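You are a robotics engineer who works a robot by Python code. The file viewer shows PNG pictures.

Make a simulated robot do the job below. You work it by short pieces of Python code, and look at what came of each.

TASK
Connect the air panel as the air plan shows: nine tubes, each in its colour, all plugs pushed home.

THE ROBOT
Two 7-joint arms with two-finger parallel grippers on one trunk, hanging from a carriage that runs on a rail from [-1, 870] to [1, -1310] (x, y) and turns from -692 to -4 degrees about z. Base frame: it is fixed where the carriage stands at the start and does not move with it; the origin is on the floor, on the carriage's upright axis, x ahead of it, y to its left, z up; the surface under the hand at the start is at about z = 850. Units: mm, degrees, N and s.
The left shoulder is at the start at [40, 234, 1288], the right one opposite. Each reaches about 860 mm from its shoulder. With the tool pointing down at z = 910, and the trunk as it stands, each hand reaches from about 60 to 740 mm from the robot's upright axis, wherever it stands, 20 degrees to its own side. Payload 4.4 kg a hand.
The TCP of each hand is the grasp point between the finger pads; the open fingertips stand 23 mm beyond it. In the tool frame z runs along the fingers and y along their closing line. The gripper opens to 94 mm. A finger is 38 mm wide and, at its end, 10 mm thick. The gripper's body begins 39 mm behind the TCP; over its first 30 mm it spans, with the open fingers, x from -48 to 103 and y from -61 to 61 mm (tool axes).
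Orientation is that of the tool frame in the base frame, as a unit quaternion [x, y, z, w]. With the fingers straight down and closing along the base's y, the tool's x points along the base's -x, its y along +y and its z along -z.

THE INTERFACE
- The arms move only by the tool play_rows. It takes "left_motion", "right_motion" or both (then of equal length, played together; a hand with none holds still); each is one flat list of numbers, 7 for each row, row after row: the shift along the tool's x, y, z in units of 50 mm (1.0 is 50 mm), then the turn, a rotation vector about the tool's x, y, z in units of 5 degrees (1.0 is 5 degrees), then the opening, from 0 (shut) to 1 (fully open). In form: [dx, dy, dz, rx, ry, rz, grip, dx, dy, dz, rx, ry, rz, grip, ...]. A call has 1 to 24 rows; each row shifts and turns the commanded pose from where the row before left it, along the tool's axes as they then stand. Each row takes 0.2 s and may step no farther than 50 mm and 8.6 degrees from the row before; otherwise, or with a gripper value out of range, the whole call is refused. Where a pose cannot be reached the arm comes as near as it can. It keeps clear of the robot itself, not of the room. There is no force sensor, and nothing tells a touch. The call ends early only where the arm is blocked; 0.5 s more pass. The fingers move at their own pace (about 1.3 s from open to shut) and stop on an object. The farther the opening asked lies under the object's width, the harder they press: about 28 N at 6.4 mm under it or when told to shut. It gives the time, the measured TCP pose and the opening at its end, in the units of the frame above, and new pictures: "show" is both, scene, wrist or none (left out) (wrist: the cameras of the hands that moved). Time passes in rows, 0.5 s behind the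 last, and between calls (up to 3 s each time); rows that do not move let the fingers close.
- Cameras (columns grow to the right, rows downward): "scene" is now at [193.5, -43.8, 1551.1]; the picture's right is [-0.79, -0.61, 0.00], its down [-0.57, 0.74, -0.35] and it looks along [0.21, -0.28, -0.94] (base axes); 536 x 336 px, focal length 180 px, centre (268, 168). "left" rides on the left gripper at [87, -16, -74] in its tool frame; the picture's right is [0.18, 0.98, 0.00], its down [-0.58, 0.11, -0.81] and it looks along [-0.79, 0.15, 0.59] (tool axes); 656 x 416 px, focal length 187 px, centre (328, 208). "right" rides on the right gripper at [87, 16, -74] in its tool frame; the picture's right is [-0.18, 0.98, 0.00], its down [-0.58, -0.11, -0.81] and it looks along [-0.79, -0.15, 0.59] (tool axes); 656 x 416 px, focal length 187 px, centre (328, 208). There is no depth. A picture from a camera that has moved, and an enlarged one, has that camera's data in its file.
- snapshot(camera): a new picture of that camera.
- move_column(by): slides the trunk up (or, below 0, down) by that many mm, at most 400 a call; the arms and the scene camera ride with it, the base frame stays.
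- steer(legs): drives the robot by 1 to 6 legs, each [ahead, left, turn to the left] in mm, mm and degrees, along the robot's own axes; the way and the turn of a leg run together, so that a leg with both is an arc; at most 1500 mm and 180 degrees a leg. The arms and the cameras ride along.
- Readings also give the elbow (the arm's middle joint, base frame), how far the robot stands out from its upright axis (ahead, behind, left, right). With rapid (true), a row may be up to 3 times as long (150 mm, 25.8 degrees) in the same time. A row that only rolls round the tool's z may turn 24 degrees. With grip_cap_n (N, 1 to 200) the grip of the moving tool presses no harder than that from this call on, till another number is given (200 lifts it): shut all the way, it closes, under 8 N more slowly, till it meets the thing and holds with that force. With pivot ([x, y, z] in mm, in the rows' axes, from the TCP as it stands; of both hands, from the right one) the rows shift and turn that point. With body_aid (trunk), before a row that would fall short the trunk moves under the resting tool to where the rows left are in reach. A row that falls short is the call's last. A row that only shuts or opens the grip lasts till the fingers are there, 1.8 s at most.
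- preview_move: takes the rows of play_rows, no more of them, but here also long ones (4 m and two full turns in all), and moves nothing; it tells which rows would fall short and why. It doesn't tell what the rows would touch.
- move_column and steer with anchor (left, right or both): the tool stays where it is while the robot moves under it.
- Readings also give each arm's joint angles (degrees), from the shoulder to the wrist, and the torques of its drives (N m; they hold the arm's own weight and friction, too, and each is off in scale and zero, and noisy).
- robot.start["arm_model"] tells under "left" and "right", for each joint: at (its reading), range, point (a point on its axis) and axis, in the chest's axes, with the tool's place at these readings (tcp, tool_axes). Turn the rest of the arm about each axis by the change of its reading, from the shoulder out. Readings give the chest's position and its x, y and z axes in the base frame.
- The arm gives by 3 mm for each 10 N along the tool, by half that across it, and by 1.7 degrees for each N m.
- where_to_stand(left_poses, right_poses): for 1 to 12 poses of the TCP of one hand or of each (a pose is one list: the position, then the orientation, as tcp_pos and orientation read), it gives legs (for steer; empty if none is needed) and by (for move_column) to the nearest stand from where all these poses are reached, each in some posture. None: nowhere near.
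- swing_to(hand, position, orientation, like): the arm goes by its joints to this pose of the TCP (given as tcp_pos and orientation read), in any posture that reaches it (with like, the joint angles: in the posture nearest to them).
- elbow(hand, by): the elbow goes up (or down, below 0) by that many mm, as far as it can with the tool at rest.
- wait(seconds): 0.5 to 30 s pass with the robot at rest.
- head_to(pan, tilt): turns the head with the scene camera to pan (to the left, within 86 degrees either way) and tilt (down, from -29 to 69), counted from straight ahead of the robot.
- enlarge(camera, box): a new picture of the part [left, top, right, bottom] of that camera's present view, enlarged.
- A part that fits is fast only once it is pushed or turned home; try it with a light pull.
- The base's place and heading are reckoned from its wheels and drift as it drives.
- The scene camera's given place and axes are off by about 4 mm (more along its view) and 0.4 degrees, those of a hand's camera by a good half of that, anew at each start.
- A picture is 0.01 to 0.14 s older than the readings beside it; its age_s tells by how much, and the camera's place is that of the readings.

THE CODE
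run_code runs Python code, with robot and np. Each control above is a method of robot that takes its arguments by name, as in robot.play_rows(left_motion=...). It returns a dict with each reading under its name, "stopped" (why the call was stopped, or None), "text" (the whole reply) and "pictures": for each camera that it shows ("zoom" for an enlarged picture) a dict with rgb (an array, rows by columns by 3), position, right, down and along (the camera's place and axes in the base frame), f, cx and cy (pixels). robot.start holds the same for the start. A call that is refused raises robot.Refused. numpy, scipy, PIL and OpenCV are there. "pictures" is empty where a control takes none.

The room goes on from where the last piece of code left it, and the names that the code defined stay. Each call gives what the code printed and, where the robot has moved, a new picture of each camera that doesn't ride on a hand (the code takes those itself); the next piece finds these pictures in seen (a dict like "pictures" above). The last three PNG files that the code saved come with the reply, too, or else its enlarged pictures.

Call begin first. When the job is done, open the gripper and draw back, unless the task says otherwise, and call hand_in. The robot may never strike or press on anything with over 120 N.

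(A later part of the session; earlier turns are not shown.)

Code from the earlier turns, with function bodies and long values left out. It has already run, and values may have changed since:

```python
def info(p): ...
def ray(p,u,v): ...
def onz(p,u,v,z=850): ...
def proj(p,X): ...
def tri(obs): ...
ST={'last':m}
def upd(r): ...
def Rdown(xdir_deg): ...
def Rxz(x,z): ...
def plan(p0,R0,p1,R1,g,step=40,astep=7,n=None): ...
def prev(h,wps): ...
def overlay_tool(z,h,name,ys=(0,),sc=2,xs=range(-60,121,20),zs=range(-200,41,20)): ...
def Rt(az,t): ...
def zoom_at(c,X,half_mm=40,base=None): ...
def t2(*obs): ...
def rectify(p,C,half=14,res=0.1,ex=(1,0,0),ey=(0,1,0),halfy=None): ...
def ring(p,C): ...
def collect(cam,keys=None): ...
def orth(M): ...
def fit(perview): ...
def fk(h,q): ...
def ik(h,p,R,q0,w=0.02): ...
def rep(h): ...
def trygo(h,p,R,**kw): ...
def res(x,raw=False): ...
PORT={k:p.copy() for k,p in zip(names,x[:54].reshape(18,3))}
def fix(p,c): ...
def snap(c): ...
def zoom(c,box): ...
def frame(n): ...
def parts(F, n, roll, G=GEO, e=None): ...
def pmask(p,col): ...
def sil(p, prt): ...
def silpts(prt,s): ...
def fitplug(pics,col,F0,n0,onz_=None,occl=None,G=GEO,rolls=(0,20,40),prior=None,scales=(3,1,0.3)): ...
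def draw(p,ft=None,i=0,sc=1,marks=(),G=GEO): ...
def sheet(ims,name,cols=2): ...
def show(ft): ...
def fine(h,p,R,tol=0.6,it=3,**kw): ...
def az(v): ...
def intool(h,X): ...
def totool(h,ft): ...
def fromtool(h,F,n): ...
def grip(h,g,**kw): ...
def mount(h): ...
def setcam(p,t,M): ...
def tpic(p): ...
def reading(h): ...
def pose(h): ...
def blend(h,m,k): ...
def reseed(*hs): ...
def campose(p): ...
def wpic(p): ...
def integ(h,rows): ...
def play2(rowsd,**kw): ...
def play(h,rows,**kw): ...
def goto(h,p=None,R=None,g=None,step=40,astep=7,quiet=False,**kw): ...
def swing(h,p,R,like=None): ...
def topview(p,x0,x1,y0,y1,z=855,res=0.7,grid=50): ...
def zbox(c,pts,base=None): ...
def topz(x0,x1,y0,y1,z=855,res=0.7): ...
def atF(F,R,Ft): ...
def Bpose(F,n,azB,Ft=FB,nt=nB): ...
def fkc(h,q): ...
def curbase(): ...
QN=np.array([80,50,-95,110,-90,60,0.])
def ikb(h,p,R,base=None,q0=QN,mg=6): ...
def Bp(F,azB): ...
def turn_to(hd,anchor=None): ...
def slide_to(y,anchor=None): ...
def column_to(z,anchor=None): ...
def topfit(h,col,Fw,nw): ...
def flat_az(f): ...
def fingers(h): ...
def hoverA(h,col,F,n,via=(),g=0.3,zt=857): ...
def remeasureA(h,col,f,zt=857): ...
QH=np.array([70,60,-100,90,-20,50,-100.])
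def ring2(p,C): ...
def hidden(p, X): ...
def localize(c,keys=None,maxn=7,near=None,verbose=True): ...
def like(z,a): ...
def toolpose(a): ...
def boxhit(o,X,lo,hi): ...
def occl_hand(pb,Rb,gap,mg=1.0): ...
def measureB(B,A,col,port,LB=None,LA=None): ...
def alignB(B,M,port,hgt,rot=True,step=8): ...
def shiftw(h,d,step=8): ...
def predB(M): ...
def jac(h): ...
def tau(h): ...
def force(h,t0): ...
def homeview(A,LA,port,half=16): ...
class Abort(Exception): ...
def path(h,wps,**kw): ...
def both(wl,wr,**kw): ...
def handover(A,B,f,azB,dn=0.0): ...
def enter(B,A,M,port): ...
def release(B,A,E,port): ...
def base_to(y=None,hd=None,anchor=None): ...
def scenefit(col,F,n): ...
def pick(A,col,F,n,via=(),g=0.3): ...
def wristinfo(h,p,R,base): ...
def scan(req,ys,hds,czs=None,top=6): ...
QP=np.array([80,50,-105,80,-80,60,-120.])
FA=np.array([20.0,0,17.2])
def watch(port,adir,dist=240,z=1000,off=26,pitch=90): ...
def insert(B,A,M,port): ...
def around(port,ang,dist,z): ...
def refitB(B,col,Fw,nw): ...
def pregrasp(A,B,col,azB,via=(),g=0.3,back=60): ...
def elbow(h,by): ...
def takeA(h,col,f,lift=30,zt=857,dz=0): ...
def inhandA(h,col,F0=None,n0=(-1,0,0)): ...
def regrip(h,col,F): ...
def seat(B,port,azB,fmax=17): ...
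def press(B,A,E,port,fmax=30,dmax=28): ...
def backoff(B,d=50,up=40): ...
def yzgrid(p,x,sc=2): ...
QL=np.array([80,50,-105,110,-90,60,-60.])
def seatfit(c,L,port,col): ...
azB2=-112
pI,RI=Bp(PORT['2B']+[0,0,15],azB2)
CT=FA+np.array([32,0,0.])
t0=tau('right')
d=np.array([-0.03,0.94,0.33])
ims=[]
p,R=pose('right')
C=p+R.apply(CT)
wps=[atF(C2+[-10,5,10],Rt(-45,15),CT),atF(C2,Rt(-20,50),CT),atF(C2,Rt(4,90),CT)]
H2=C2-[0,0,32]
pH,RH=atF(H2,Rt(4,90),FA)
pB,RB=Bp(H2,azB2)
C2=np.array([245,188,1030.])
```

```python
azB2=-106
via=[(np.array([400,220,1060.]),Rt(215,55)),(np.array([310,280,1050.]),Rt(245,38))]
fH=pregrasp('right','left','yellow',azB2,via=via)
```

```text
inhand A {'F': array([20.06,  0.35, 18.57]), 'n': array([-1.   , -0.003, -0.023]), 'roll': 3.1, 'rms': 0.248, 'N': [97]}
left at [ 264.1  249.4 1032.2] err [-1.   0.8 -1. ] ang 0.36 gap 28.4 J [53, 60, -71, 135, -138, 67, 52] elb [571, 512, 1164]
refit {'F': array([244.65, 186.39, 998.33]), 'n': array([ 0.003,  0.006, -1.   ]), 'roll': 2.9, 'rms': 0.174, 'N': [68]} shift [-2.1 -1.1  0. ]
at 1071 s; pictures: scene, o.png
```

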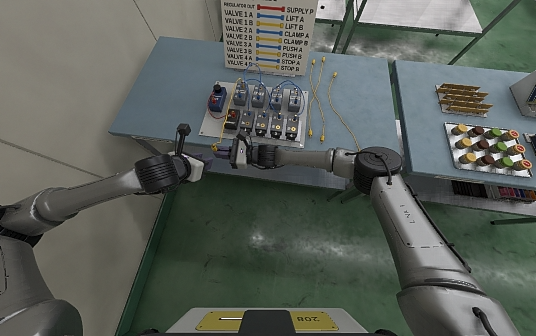

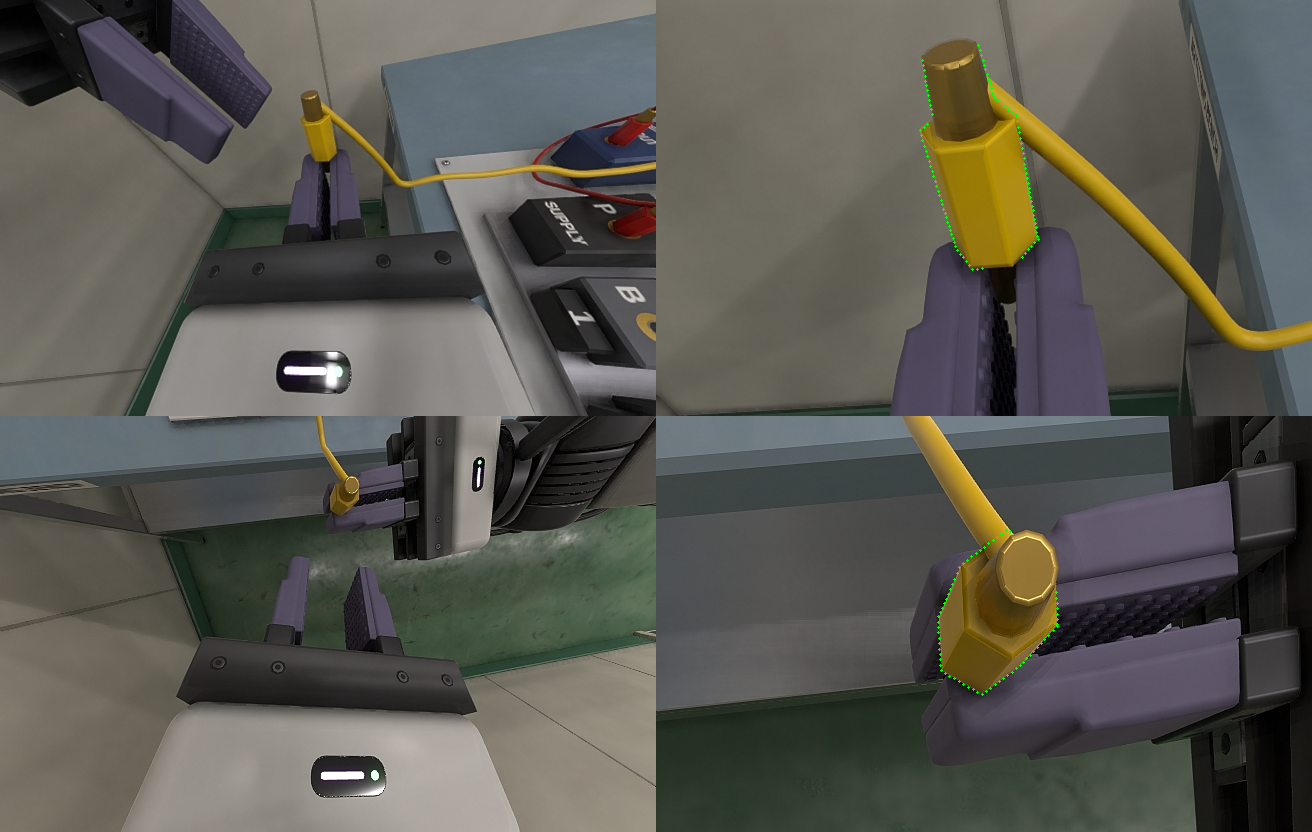

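```python
im=handover('right','left',fH,azB2,dn=0.8)
sheet([im,draw(snap('right')),draw(snap('left')),draw(zoom_at('left',fH['F']+[0,0,15],30))],'o.png')
qR=np.array(ST['last']['right_joint angles'])
pI,RI=Bp(PORT['2B']+[0,0,15],azB2)
for adir,off in [(180,26),(170,0),(160,0)]:
    pW,RW=watch('2B',adir,150,950,off); print(adir,off,pW)
    o=scan([('left',pI,RI,QL),('right',pW,RW,qR)],[500,560,650],[-90,-82,-70],top=3)
```

```text
left at [ 244.3  189.3 1030.4] err [-1.2 -0.4 -0.4] ang 0.1 gap 28.4 J [58, 51, -73, 124, -135, 69, 48] elb [544, 460, 1153]
left gap 13.6 None
right gap 27.8 None
right at [178.2 182.8 974.9] err [-0.1 -0.2  0.6] ang 0.16 gap 27.8 J [65, 18, -105, 84, -140, -26, 25] elb [-269, 238, 1118]
180 26 [-51.035  -8.7   930.   ]
4 [ 500.  -90. 1277.] [  74.   38. -105.  115. -149.   63.   80.] [  72.   19. -125.   58. -162.  -79.   46.]
4 [ 500.  -82. 1277.] [  75.   29. -105.  109. -146.   60.   75.] [  73.   31. -124.   68. -162.  -74.   42.]
4 [ 500.  -70. 1277.] [  75.   15. -105.   99. -141.   56.   67.] [  71.   48. -122.   80. -162.  -68.   37.]
170 0 [-50.236  27.874 930.   ]
38 [ 500.  -70. 1277.] [  75.   15. -105.   99. -141.   56.   67.] [  54.   61. -107.  105. -126.  -39.   -0.]
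36 [ 500.  -82. 1277.] [  75.   29. -105.  109. -146.   60.   75.] [  58.   48. -106.   98. -137.  -35.   13.]
36 [ 560.  -82. 1277.] [  76.   25. -105.   97. -140.   54.   68.] [  61.   43. -106.   86. -143.  -39.   24.]
160 0 [-42.693  56.025 930.   ]
41 [ 560.  -82. 1277.] [  76.   25. -105.   97. -140.   54.   68.] [  58.   46. -106.   97. -118.  -33.   -3.]
38 [ 500.  -70. 1277.] [  75.   15. -105.   99. -141.   56.   67.] [  51.   61. -109.  113. -102.  -41.  -27.]
38 [ 560.  -90. 1277.] [  76.   35. -105.  104. -143.   56.   74.] [  62.   36. -109.   91. -123.  -33.    5.]
at 1077 s; pictures: scene, o.png
```

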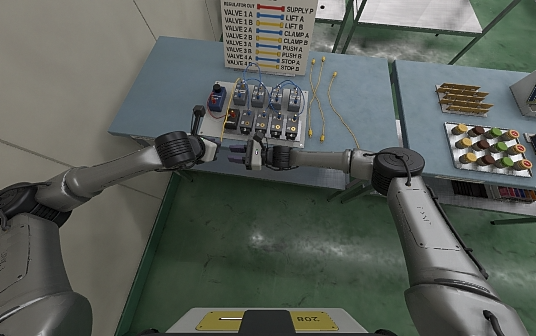

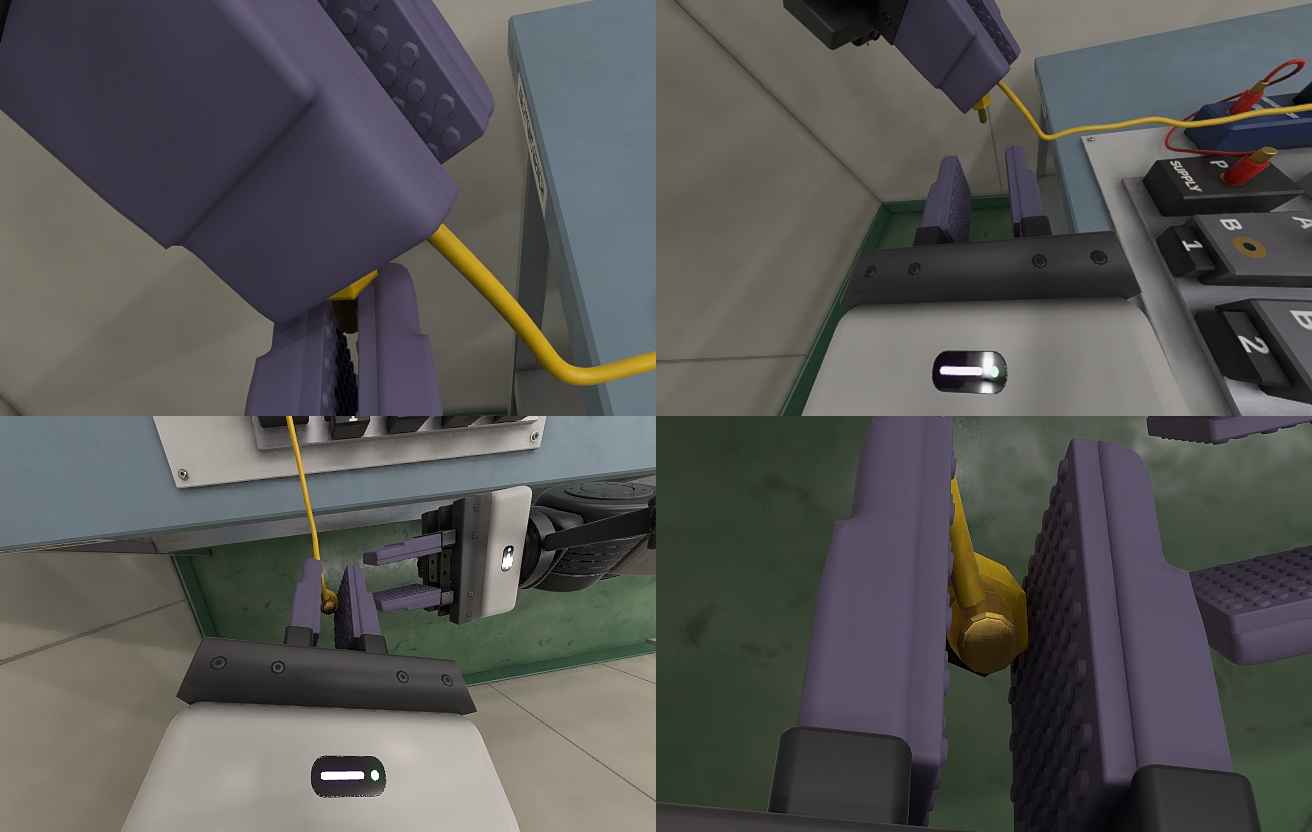

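```python
pW,RW=watch('2B',162,170,965,0)
path('right',[(np.array([60,170,975.]),Rt(-5,90)),(pW,RW)],step=30)
base_to(570,None,anchor='both')
ims=[]
for Fp,az_ in [([200,150,975],-112),([165,100,960],-116),([145,60,950],-118)]:
    path('left',[Bp(np.array(Fp,float),az_)],step=15)
    ims+= [draw(snap('right')),draw(snap('left'))]
sheet(ims,'o.png')
```

```text
right at [-64.3  56.1 945.5] err [-0.7 -0.6  0.5] ang 0.28 gap 27.8 J [61, 42, -101, 80, -139, -36, 25] elb [-418, 286, 1128]
slide [ 569.4  -82.  1277.3] None [244.6, 189.7, 1030.5] [-65.8, 57.0, 944.7]
left at [ 201.4  151.2 1009. ] err [ 0.  -2.2  0.8] ang 0.28 gap 13.6 J [53, 49, -74, 130, -142, 71, 50] elb [533, 380, 1129]
left at [167.  101.5 993.4] err [ 0.4 -1.8  0.2] ang 0.37 gap 13.6 J [56, 41, -76, 120, -139, 68, 44] elb [494, 335, 1114]
left at [146.5  64.4 983.4] err [-0.2  1.2  0.2] ang 0.21 gap 13.6 J [57, 35, -76, 111, -137, 65, 39] elb [467, 315, 1110]
at 1086 s; pictures: scene, o.png
```

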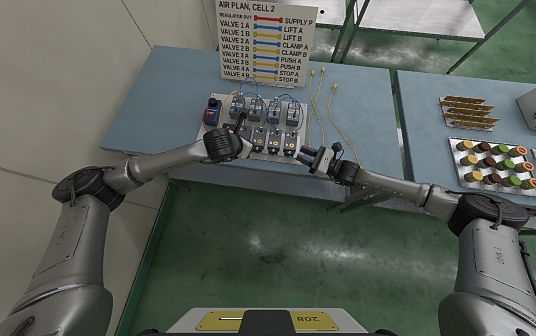

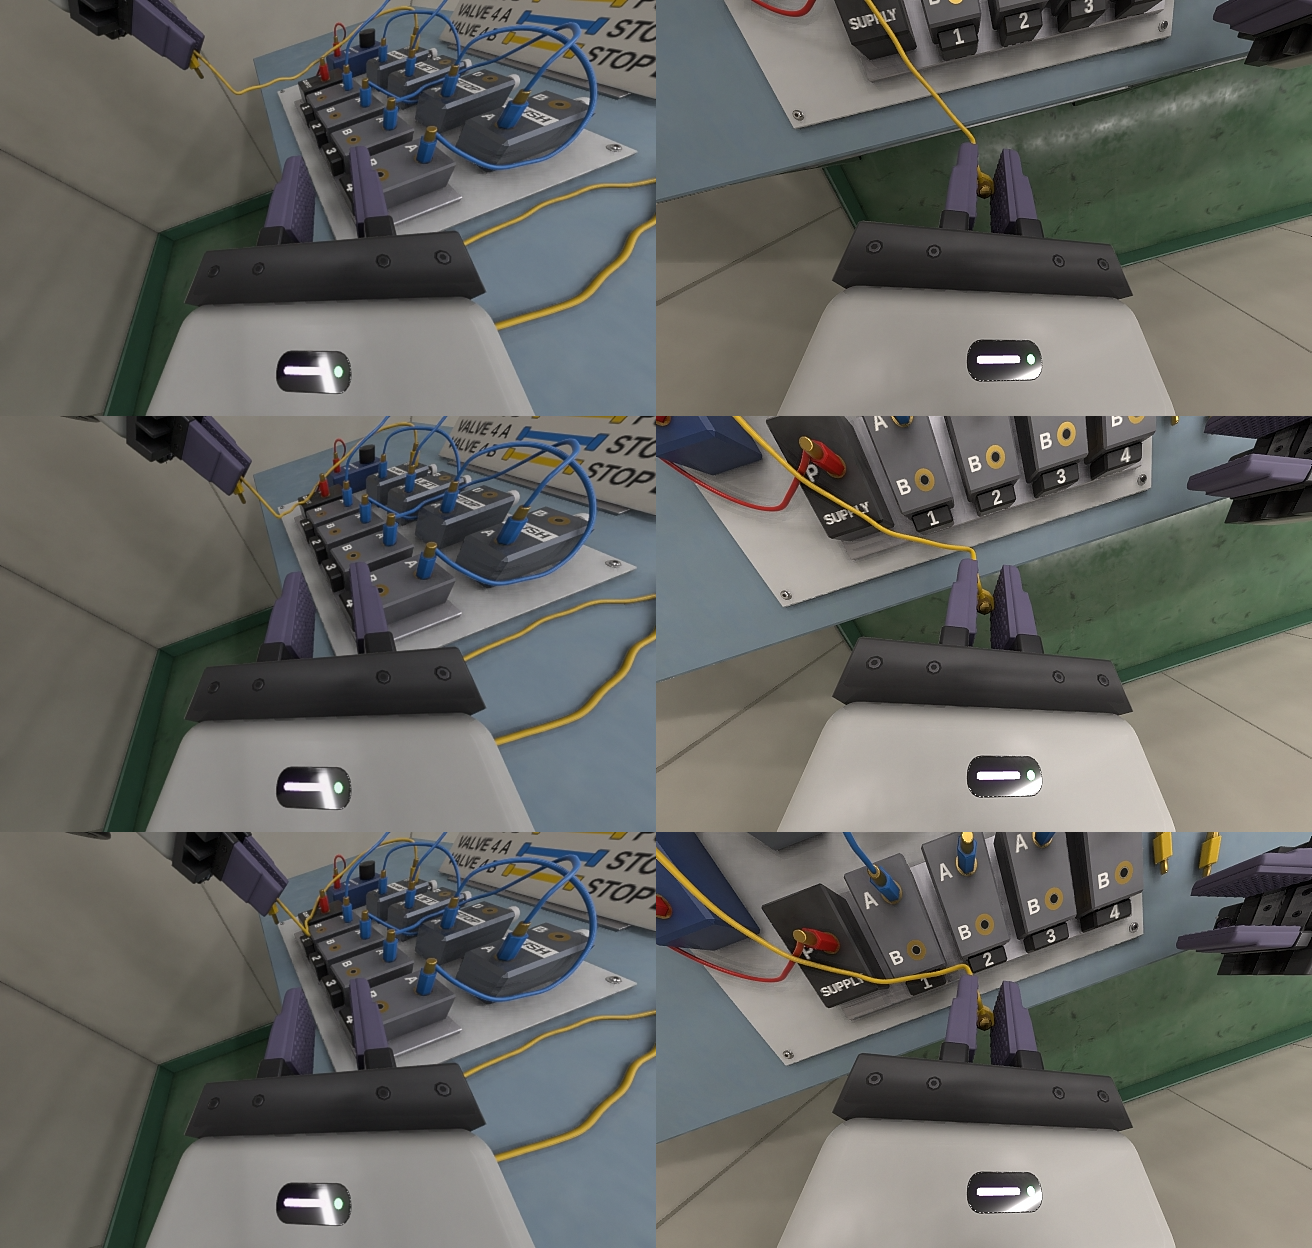

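```python
ims=[]
for Fp,az_ in [([135,10,975],-110),([125,-15,960],-104),([116,6,925],-104)]:
    path('left',[Bp(np.array(Fp,float),az_)],step=15)
    ims+= [draw(zoom_at('right',[150,-20,930],70)),draw(snap('left'))]
sheet(ims,'o.png')
```

```text
left at [ 136.3   13.9 1008.9] err [0.1 0.5 0.7] ang 0.3 gap 13.6 J [61, 29, -73, 102, -137, 69, 43] elb [438, 286, 1119]
left at [127.2 -12.2 992.2] err [ 1.3 -0.7 -1. ] ang 0.25 gap 13.6 J [60, 25, -74, 96, -141, 70, 48] elb [414, 270, 1111]
left at [116.6   9.8 957. ] err [-0.3  0.3 -1.2] ang 0.25 gap 13.6 J [57, 25, -76, 97, -146, 68, 50] elb [409, 282, 1092]
at 1089 s; pictures: scene, o.png
```

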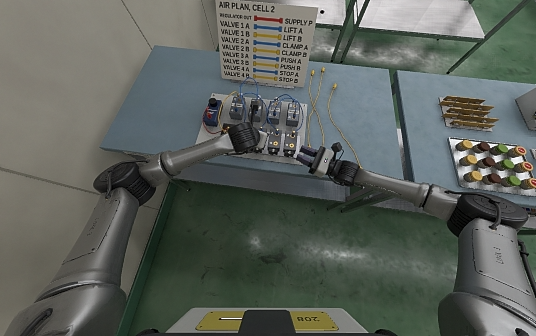

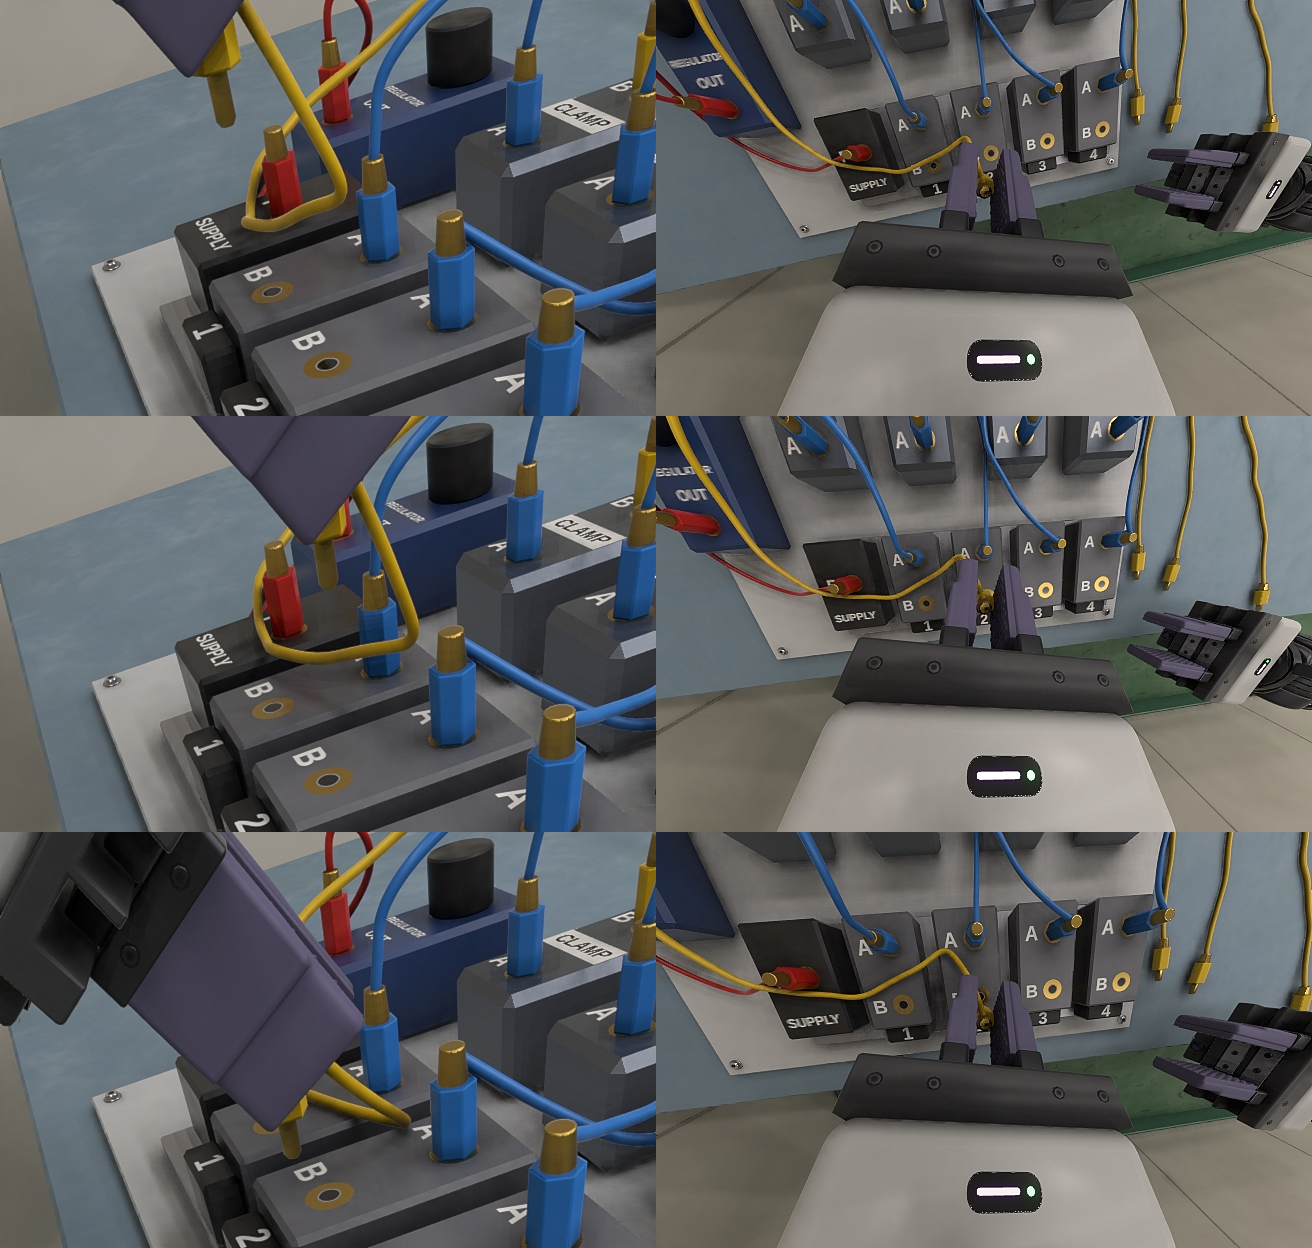

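```python
M=measureB('left','right','yellow','2B')
sheet([draw(M['za']),draw(M['za'],M['f'],marks=[PORT['2B']])],'o.png')
```

```text
localize left ['3B', '1B', '4B'] corr [ 0.99  1.11 -0.41 -0.01 -0.1   0.01] res 0.010000000000000002
localize right ['2B', '3B', '4B', 'LB', 'SB'] corr [-0.21  1.69 -0.94 -0.02  0.08 -0.02] res 0.03
plug {'F': array([117.81,   7.81, 924.05]), 'n': array([ 0.002, -0.004, -1.   ]), 'roll': 5.1, 'rms': 0.213, 'N': [44]}
 in tool [-16.8  -0.   29.4] alpha 34.8  tip-port [ 3.42  8.92 14.98] F-port [ 3.39  8.97 27.98]
at 1089 s; pictures: o.png
```

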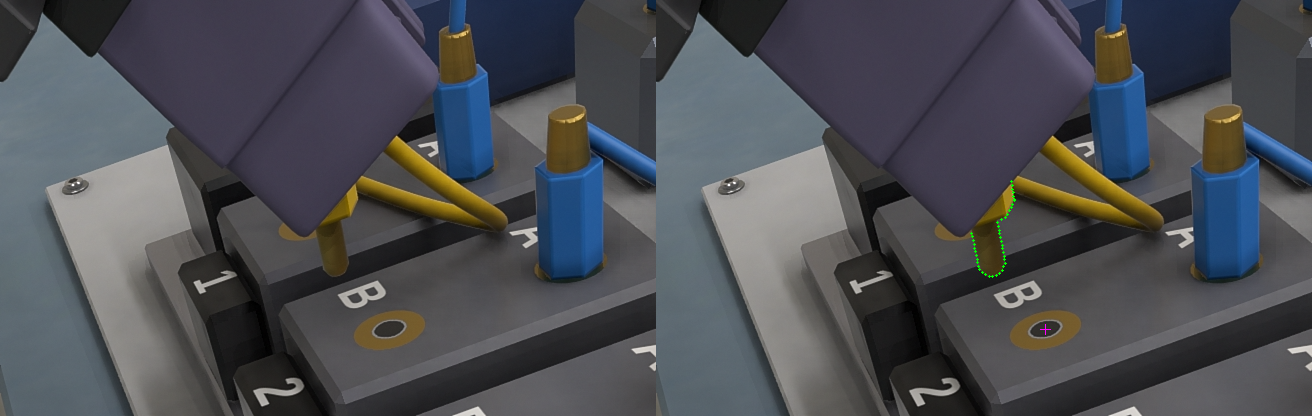

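```python
alignB('left',M,'2B',8)
M=measureB('left','right','yellow','2B')
if M['f']['rms']<0.28 and np.linalg.norm((M['tip']-PORT['2B'])[:2])<1.5:
    insert('left','right',M,'2B')
else:
    sheet([draw(M['za']),draw(M['za'],M['f'],marks=[PORT['2B']])],'o.png')
```

```text
localize left ['3B', '1B', '4B'] corr [ 0.79  1.06 -0.39 -0.01 -0.12  0.04] res 0.020000000000000004
localize right ['2B', '3B', '4B', 'LB', 'SB'] corr [-0.13  1.5  -0.89 -0.02  0.1  -0.03] res 0.06
plug {'F': array([114.34,  -1.35, 916.83]), 'n': array([ 0.008,  0.019, -1.   ]), 'roll': -0.5, 'rms': 0.17, 'N': [42]}
 in tool [-16.8  -0.   29.5] alpha 36.1  tip-port [0.02 0.06 7.76] F-port [-0.09 -0.19 20.76]
localize left ['3B', '1B', '4B'] corr [ 0.86  1.65  0.02 -0.02  0.01  0.04] res 0.010000000000000002
tip-port [-0.18  0.31  4.8 ] n [-0.003  0.001 -1.   ]
after 8 mm: dz -5.7 F [1.7 1.4 4.3]
press [(5, -8.0, 6.2), (8, -9.1, 8.9), (11, -12.0, 8.9), (13, -12.5, 9.9), (15, -14.3, 16.6), (17, -14.3, 19.2), (19, -14.3, 23.5)]
pull [(-0.1, 6.5), (-0.1, 1.7), (-0.1, -0.0), (0.0, -1.5), (0.0, -9.5)]
last press -0.1 [ 4.3  8.2 19.6]
relaxed [ 1.8 -0.3  2.9]
left gap 25.4 None
left at [126.3  49.  964.6] err [ 0.8 -0.5 -3.8] ang 0.0 gap 25.8 J [54, 29, -76, 107, -148, 71, 54] elb [432, 304, 1087]
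at 1106 s; pictures: scene, o.png
```

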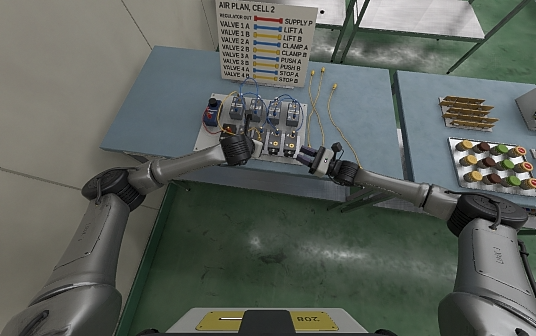

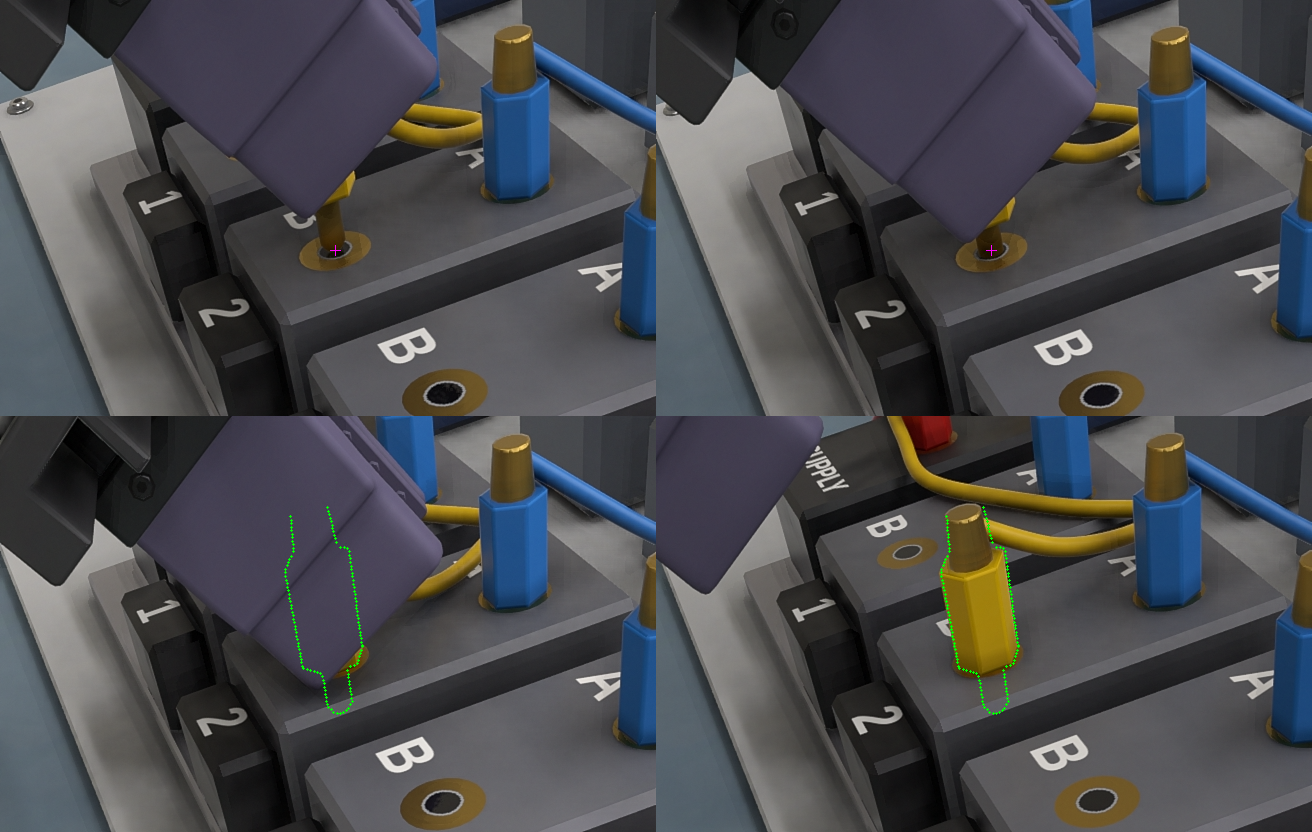

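```python
path('left',[(np.array([160,90,1060.]),Rt(-115,35)),(np.array([340,190,1170.]),Rt(200,30)),(np.array([360,190,1190.]),Rt(170,25))],step=40)
path('right',[(np.array([-120,90,1050.]),Rt(-10,80)),(np.array([-180,150,1120.]),Rt(20,30))],step=40)
base_to(130,-90)
rep('left'); rep('right')
topz(-400,420,-560,160,res=0.9).save('t.png')
fF,zF=scenefit('yellow',(-208,-400),(np.cos(np.radians(-105)),np.sin(np.radians(-105))))
sheet([draw(zF,fF)],'o.png')
```

```text
left at [ 362.1  188.7 1187.9] err [ 2.1 -1.3 -2.1] ang 0.45 gap 25.8 J [74, 67, -61, 114, -67, 93, -59] elb [594, 443, 1249]
NOT REACHABLE right right hand would fall short: row 2 (row 2: joint 3, 5 at its end (1 is at the shoulder); short by 75.0 mm and 39.0 degrees; another posture of the arm reaches the last pose; with body_aid the robot looks for a place from which the rows are in reach)
Traceback (most recent call last):
  File "code159", line 2, in <module>
    path('right',[(np.array([-120,90,1050.]),Rt(-10,80)),(np.array([-180,150,1120.]),Rt(20,30))],step=40)
    ~~~~^^^^^^^^^^^^^^^^^^^^^^^^^^^^^^^^^^^^^^^^^^^^^^^^^^^^^^^^^^^^^^^^^^^^^^^^^^^^^^^^^^^^^^^^^^^^^^^^^
  File "code58", line 5, in path
    if not _path(h,wps,**kw): raise Abort('path '+h)
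                              ^^^^^^^^^^^^^^^^^^^^^^
Abort: path right
at 1109 s; pictures: scene
```

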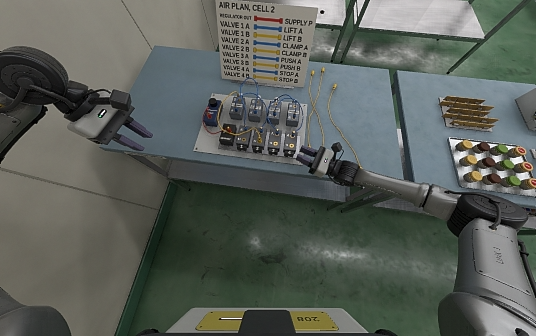

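```python
path('right',[(np.array([-120,90,1100.]),Rt(-18,88))],step=40)
tgt=(np.array([-170,130,1120.]),Rt(40,20))
q=ikb('right',*tgt,q0=QP); print(q)
swing('right',*tgt,like=[float(v) for v in q[0]])
```

```text
right at [-121.7   91.  1101.2] err [-1.7  1.   1.2] ang 0.28 gap 27.8 J [69, 68, -97, 121, -134, -17, 22] elb [-539, 296, 1218]
(array([  98.,   60., -101.,  121.,  -70.,   75.,  -65.]), 0.0, array([-502.,  243., 1304.]))
right [-170.4, 130.2, 1119.8] [0.926, 0.336, 0.164, -0.06] J [94.6, 60.1, -97.0, 120.7, -71.6, 77.0, -64.1] elb [-502.0, 245.0, 1292.9] gap 27.8 stop None
at 1114 s; pictures: scene
```

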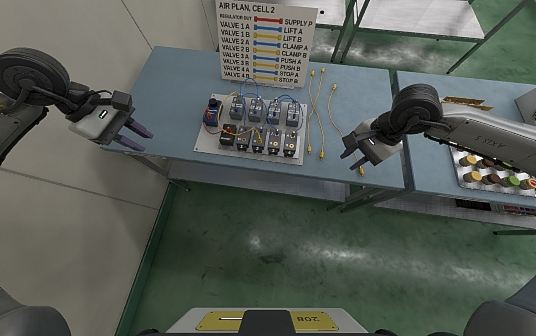

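```python
base_to(130,-90)
rep('left'); rep('right')
topz(-400,420,-560,160,res=0.9).save('t.png')
fF,zF=scenefit('yellow',(-208,-400),(np.cos(np.radians(-105)),np.sin(np.radians(-105))))
sheet([draw(zF,fF)],'o.png')
```

```text
slide [ 128.5  -82.  1280. ] None [360.3, -251.5, 1187.2] [-169.6, -308.7, 1119.3]
turn [ 128.3  -90.  1280. ] None [305.6, -298.5, 1189.5] [-229.1, -282.4, 1120.0]
left [305.6, -298.5, 1189.5] [0.154, 0.964, 0.036, -0.213] J [74.3, 67.7, -61.3, 114.3, -67.4, 93.2, -59.3] elb [571.7, -76.3, 1250.1] gap 25.8 stop None
right [-229.1, -282.4, 1120.0] [0.947, 0.27, 0.167, -0.048] J [94.5, 60.1, -97.0, 120.6, -71.5, 77.1, -64.1] elb [-544.6, -125.7, 1295.4] gap 27.8 stop None
scene {'F': array([-205.55, -396.23,  856.99]), 'n': array([-0.298, -0.955, -0.003]), 'roll': 32.5, 'rms': 0.228, 'N': [116]}
at 1118 s; pictures: scene, t.png, o.png
```

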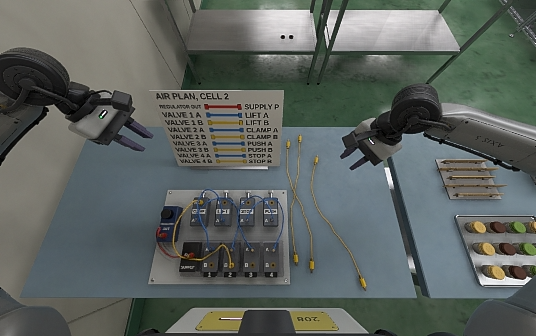

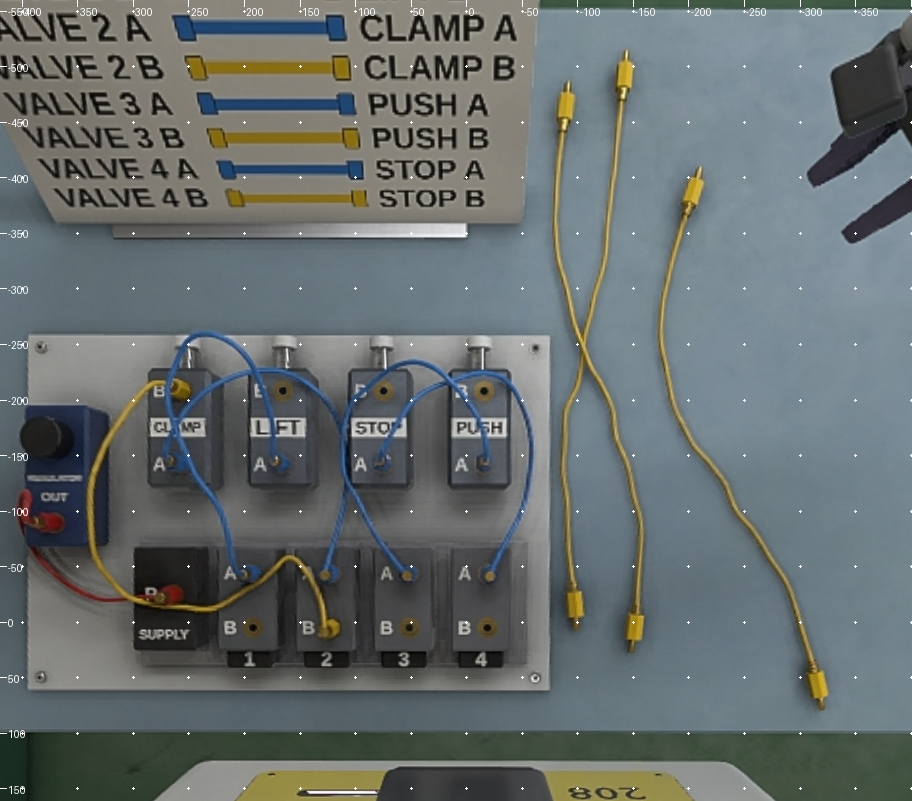

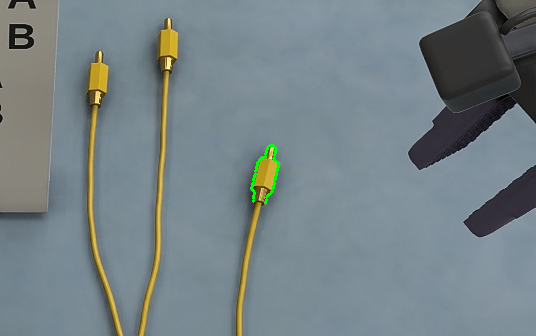

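```python
fA=pick('right','yellow',fF['F'],fF['n'],via=[(np.array([-220,-380,1020.]),Rt(60,5))])
```

```text
right at [-212.  -415.2  893.7] err [-0.4  0.3 -2.2] ang 0.4 gap 27.8 J [77, 36, -106, 86, -99, 65, -108] elb [-434, -221, 1199]
hover {'F': array([-205.53, -397.43,  856.97]), 'n': array([-0.302, -0.953, -0.003]), 'roll': 30.5, 'rms': 0.183, 'N': [123]} shift [ 0.  -1.2 -0. ]
right at [-211.8 -417.3  883.9] err [-0.2 -0.6  1. ] ang 0.29 gap 27.8 J [76, 36, -106, 85, -100, 64, -108] elb [-431, -214, 1189]
remeasure {'F': array([-204.75, -397.43,  856.96]), 'n': array([-0.303, -0.953, -0.003]), 'roll': 30.6, 'rms': 0.199, 'N': [121]} shift [ 0.8 -0.  -0. ]
right at [-209.7 -417.   874.1] err [ 1.2 -0.3  0.2] ang 0.26 gap 27.8 J [75, 35, -107, 84, -101, 63, -108] elb [-428, -222, 1191]
z error -0.1
right gap 4.4 None
right at [-208.  -409.   904.4] err [0.5 0.1 0.5] ang 0.36 gap 4.7 J [78, 37, -107, 89, -99, 65, -106] elb [-436, -220, 1206]
inhand A {'F': array([19.24,  0.28, 17.45]), 'n': array([-0.999, -0.005, -0.035]), 'roll': 23.1, 'rms': 0.173, 'N': [96]}
at 1124 s; pictures: scene, o.png
```

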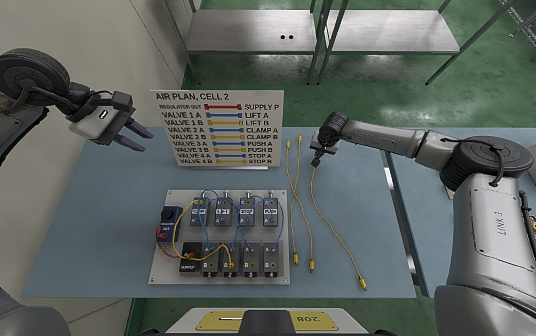

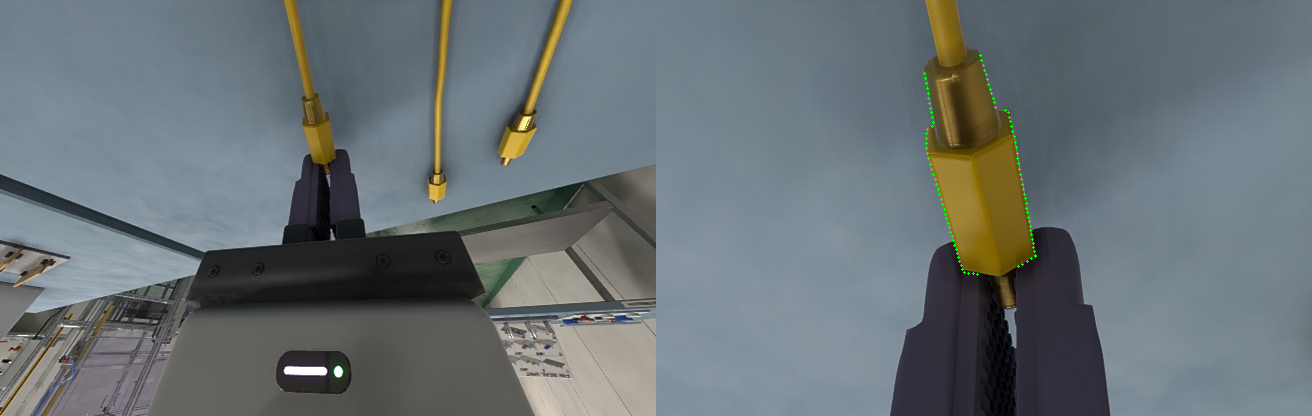

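```python
H1=np.array([-220,-305,975.])
path('right',[atF([-210,-365,935],Rt(55,25),FA),atF([-220,-325,970],Rt(30,60),FA),atF(H1,Rt(12,90),FA)],step=20)
base_to(165,-103,anchor='right')
azB=130
via=[(np.array([100,-310,1190.]),Rt(150,25)),(np.array([-110,-365,1110.]),Rt(135,33))]
fH=pregrasp('right','left','yellow',azB,via=via)
```

```text
right at [-237.9 -308.4  954.8] err [-1.1  0.2 -0.2] ang 0.22 gap 4.7 J [46, 55, -79, 84, -13, 71, -119] elb [-521, -88, 1117]
slide [ 165.7  -90.  1280.6] None [304.5, -260.7, 1188.5] [-238.2, -308.3, 954.5]
turn [ 164.8 -102.8 1280.3] None [201.8, -318.5, 1188.3] [-236.4, -308.2, 954.7]
inhand A {'F': array([19.43,  0.29, 17.79]), 'n': array([-1.   ,  0.   , -0.031]), 'roll': 27.1, 'rms': 0.142, 'N': [96]}
left at [-177.  -353.6 1007.8] err [-0.2 -0.2 -0.3] ang 0.38 gap 28.0 J [66, 9, -73, 68, -81, 80, -75] elb [176, -268, 1142]
refit {'F': array([-219.51, -304.63,  973.72]), 'n': array([-0.021, -0.01 , -1.   ]), 'roll': 12.4, 'rms': 0.072, 'N': [69]} shift [-0.7  0.3  0. ]
at 1135 s; pictures: scene, o.png
```

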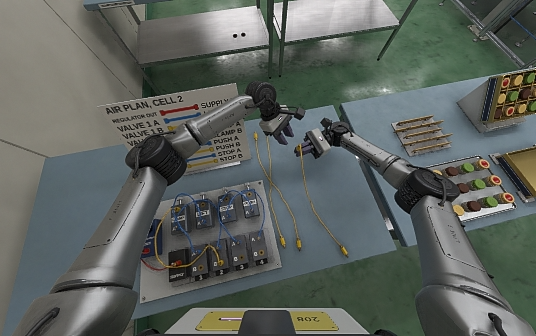

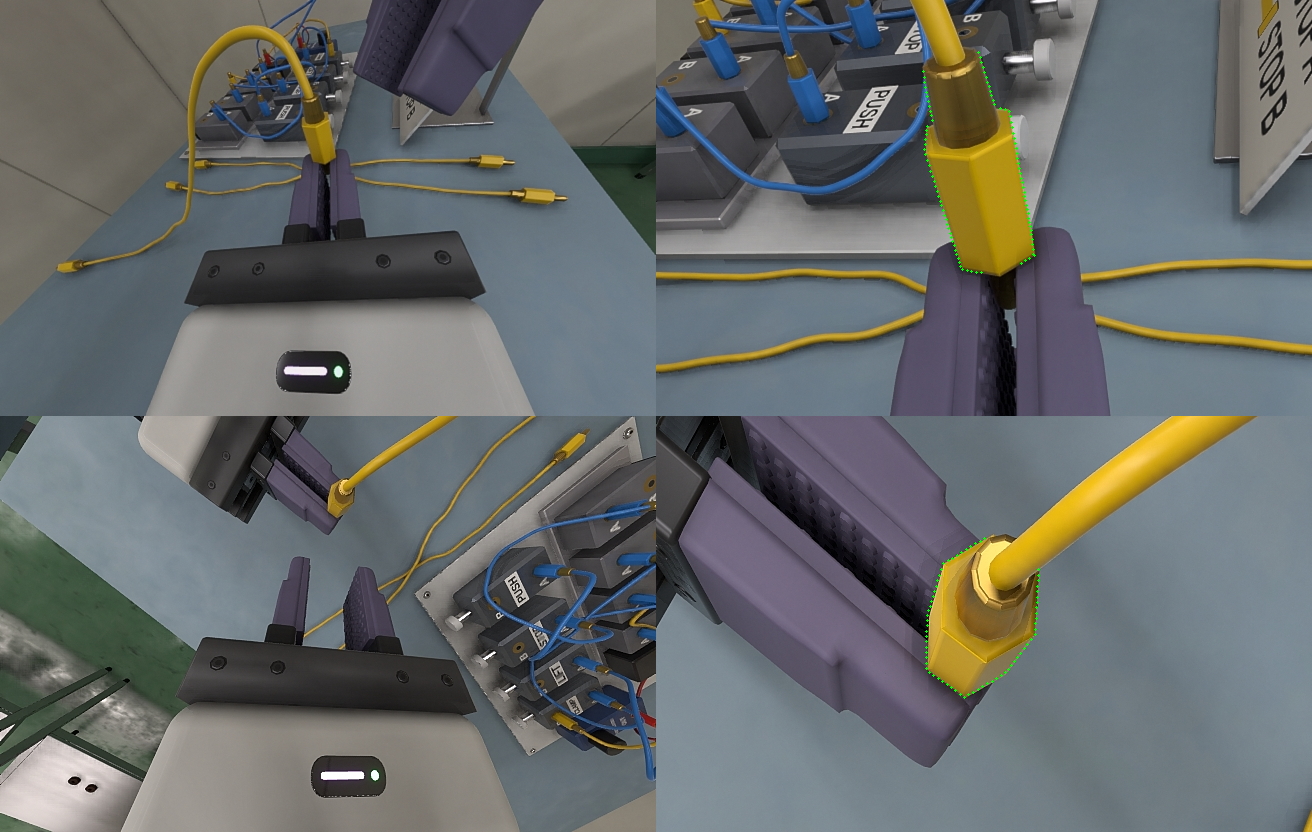

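```python
im=handover('right','left',fH,azB,dn=0.8)
path('left',[Bp(np.array([-220,-275,985.]),azB)],step=20)
path('right',[(np.array([-330,-290,1000.]),Rt(0,80)),(np.array([-340,-170,1030.]),Rt(-45,45))])
base_to(300,-120,anchor='both')
fN,zN=scenefit('yellow',(-318,62),(np.cos(np.radians(100)),np.sin(np.radians(100))))
sheet([im,draw(snap('right')),draw(snap('left')),draw(zN,fN)],'o.png'); print(az(-fN['n']))
```

```text
left at [-216.2 -306.7 1007. ] err [0.3 0.4 0.9] ang 0.24 gap 28.0 J [65, 6, -75, 72, -84, 77, -67] elb [159, -266, 1136]
left gap 13.7 None
right gap 27.9 None
right at [-283.6 -320.4  951.2] err [ 1.5 -1.3  0.9] ang 0.02 gap 27.9 J [56, 30, -81, 50, -18, 92, -115] elb [-463, -62, 1097]
left at [-215.  -278.  1018.7] err [ 2.7 -0.2  0.5] ang 0.15 gap 13.7 J [66, 7, -76, 78, -84, 77, -61] elb [160, -267, 1139]
right at [-341.8 -169.7 1030.2] err [-1.8  0.3  0.2] ang 0.11 gap 27.9 J [85, 76, -112, 130, -108, 25, -1] elb [-610, 147, 1264]
slide [ 300.4 -102.8 1286. ] None [-214.9, -278.0, 1019.1] [-340.5, -170.0, 1030.6]
turn [ 299.6 -120.1 1288.1] None [-215.1, -277.5, 1019.0] [-341.0, -169.5, 1031.0]
scene {'F': array([-311.12,   67.5 ,  857.  ]), 'n': array([-0.255,  0.967, -0.001]), 'roll': 16.5, 'rms': 0.265, 'N': [137]}
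-75.24666132185149
at 1151 s; pictures: scene, o.png
```

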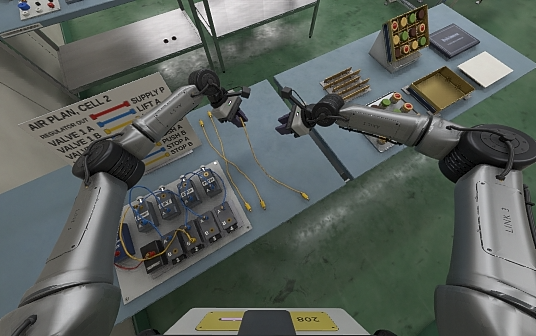

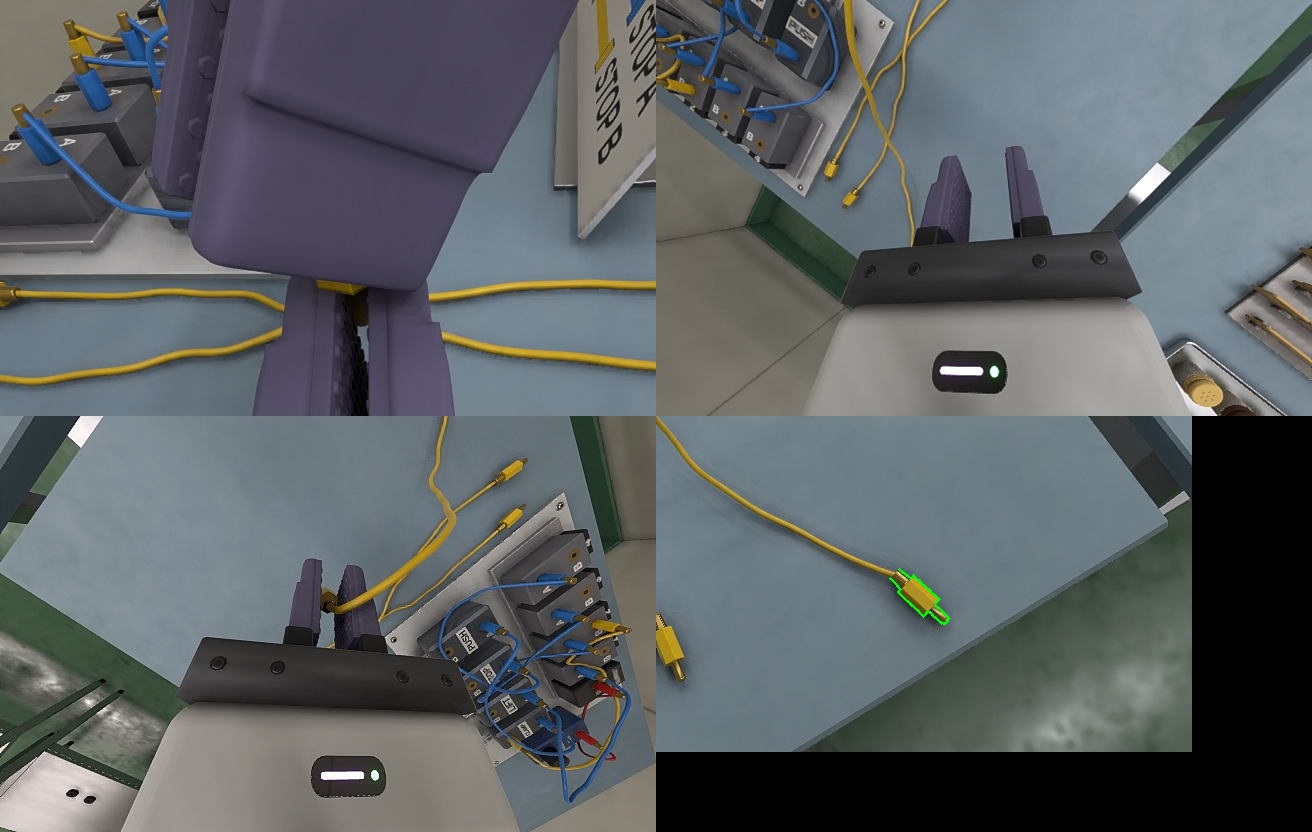

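```python
fA=pick('right','yellow',fN['F'],fN['n'],via=[(np.array([-320,-10,1000.]),Rt(-70,15))])
```

```text
right at [-315.5   87.5  894.9] err [ 0.8  0.5 -1. ] ang 0.17 gap 27.9 J [83, 38, -126, 124, -120, 61, 51] elb [-559, 222, 1226]
hover {'F': array([-313.7 ,   67.43,  856.96]), 'n': array([-0.259,  0.966, -0.002]), 'roll': 11.9, 'rms': 0.176, 'N': [125]} shift [-2.6 -0.1 -0. ]
right at [-319.6   85.4  882.8] err [-0.7 -1.5 -0.1] ang 0.2 gap 27.9 J [82, 37, -126, 123, -121, 60, 50] elb [-560, 222, 1218]
remeasure {'F': array([-314.48,   67.13,  856.98]), 'n': array([-0.261,  0.965, -0.002]), 'roll': 11.7, 'rms': 0.175, 'N': [120]} shift [-0.8 -0.3  0. ]
right at [-319.4   86.   875.3] err [ 0.3 -0.6  1.4] ang 0.14 gap 27.9 J [80, 38, -125, 122, -122, 60, 49] elb [-556, 226, 1208]
z error 1.0
right gap 4.4 None
right at [-316.3   79.3  903.6] err [ 1.4  0.4 -0.3] ang 0.14 gap 4.4 J [83, 38, -123, 124, -118, 63, 49] elb [-562, 228, 1227]
inhand A {'F': array([19.53,  0.27, 17.74]), 'n': array([-1.   , -0.   ,  0.004]), 'roll': 12.9, 'rms': 0.15, 'N': [95]}
at 1158 s; pictures: scene, o.png
```

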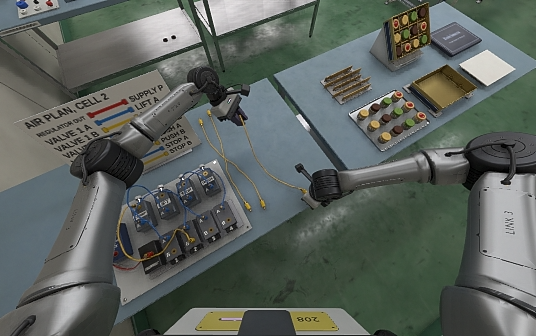

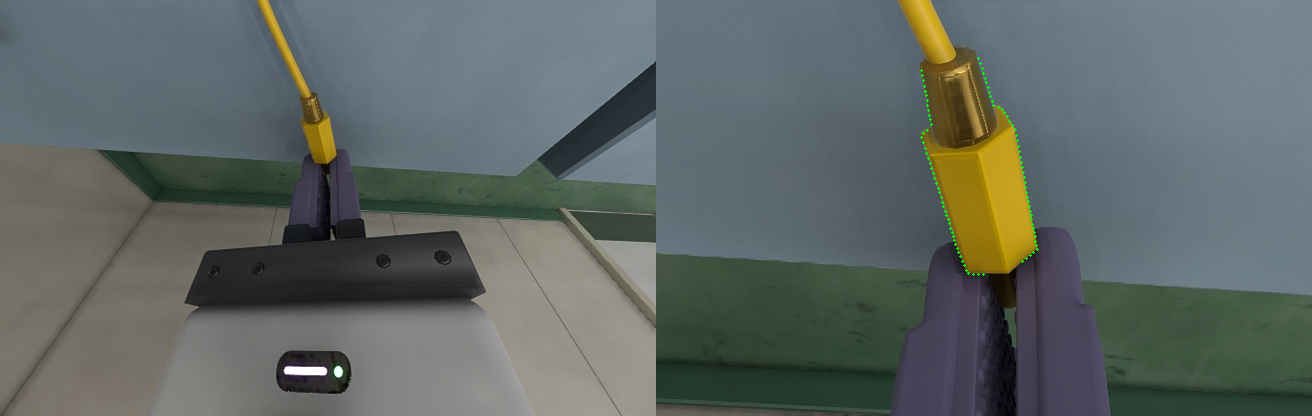

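```python
both([(np.array([-200,-290,1050.]),Rt(130,35)),(np.array([-130,-310,1100.]),Rt(126,35)),(np.array([-40,-310,1110.]),Rt(124,35))],
     [(np.array([-300,20,1000.]),Rt(-70,15)),(np.array([-310,-30,1060.]),Rt(-45,45)),(np.array([-280,-80,1080.]),Rt(-5,85))],step=30)
base_to(260,-108,anchor='both')
port='LB'; pA,RA=watch(port,165,250,1040,26); print(pA)
both([(np.array([165,-275,1100.]),Rt(120,35))],[(pA+[-10,0,70],RA)],step=30)
sheet([draw(snap('right')),draw(snap('left'))],'o.png')
```

```text
left at [ -41.5 -311.3 1109.5] err [-1.5 -1.3 -0.5] gap 13.7 J [69, 48, -63, 83, -69, 94, -80] elb [279, -204, 1200]
right at [-279.9  -80.9 1079.6] err [ 0.1 -0.9 -0.4] gap 4.4 J [60, 37, -75, 91, -27, 62, -91] elb [-536, 241, 1125]
slide [ 259.4 -120.1 1279.3] None [-41.5, -311.6, 1108.3] [-278.9, -81.8, 1080.4]
turn [ 259.5 -107.9 1279.3] None [-41.2, -312.2, 1108.2] [-279.2, -80.0, 1080.2]
[-103.24  -140.265 1020.   ]
left at [ 166.  -272.2 1101.2] err [1.  2.8 1.2] gap 13.7 J [63, 60, -60, 98, -66, 100, -92] elb [449, -129, 1200]
right at [-112.  -143.  1089.2] err [ 1.2 -2.7 -0.8] gap 4.4 J [56, 31, -74, 98, -28, 55, -89] elb [-486, 76, 1099]
at 1170 s; pictures: scene, o.png
```

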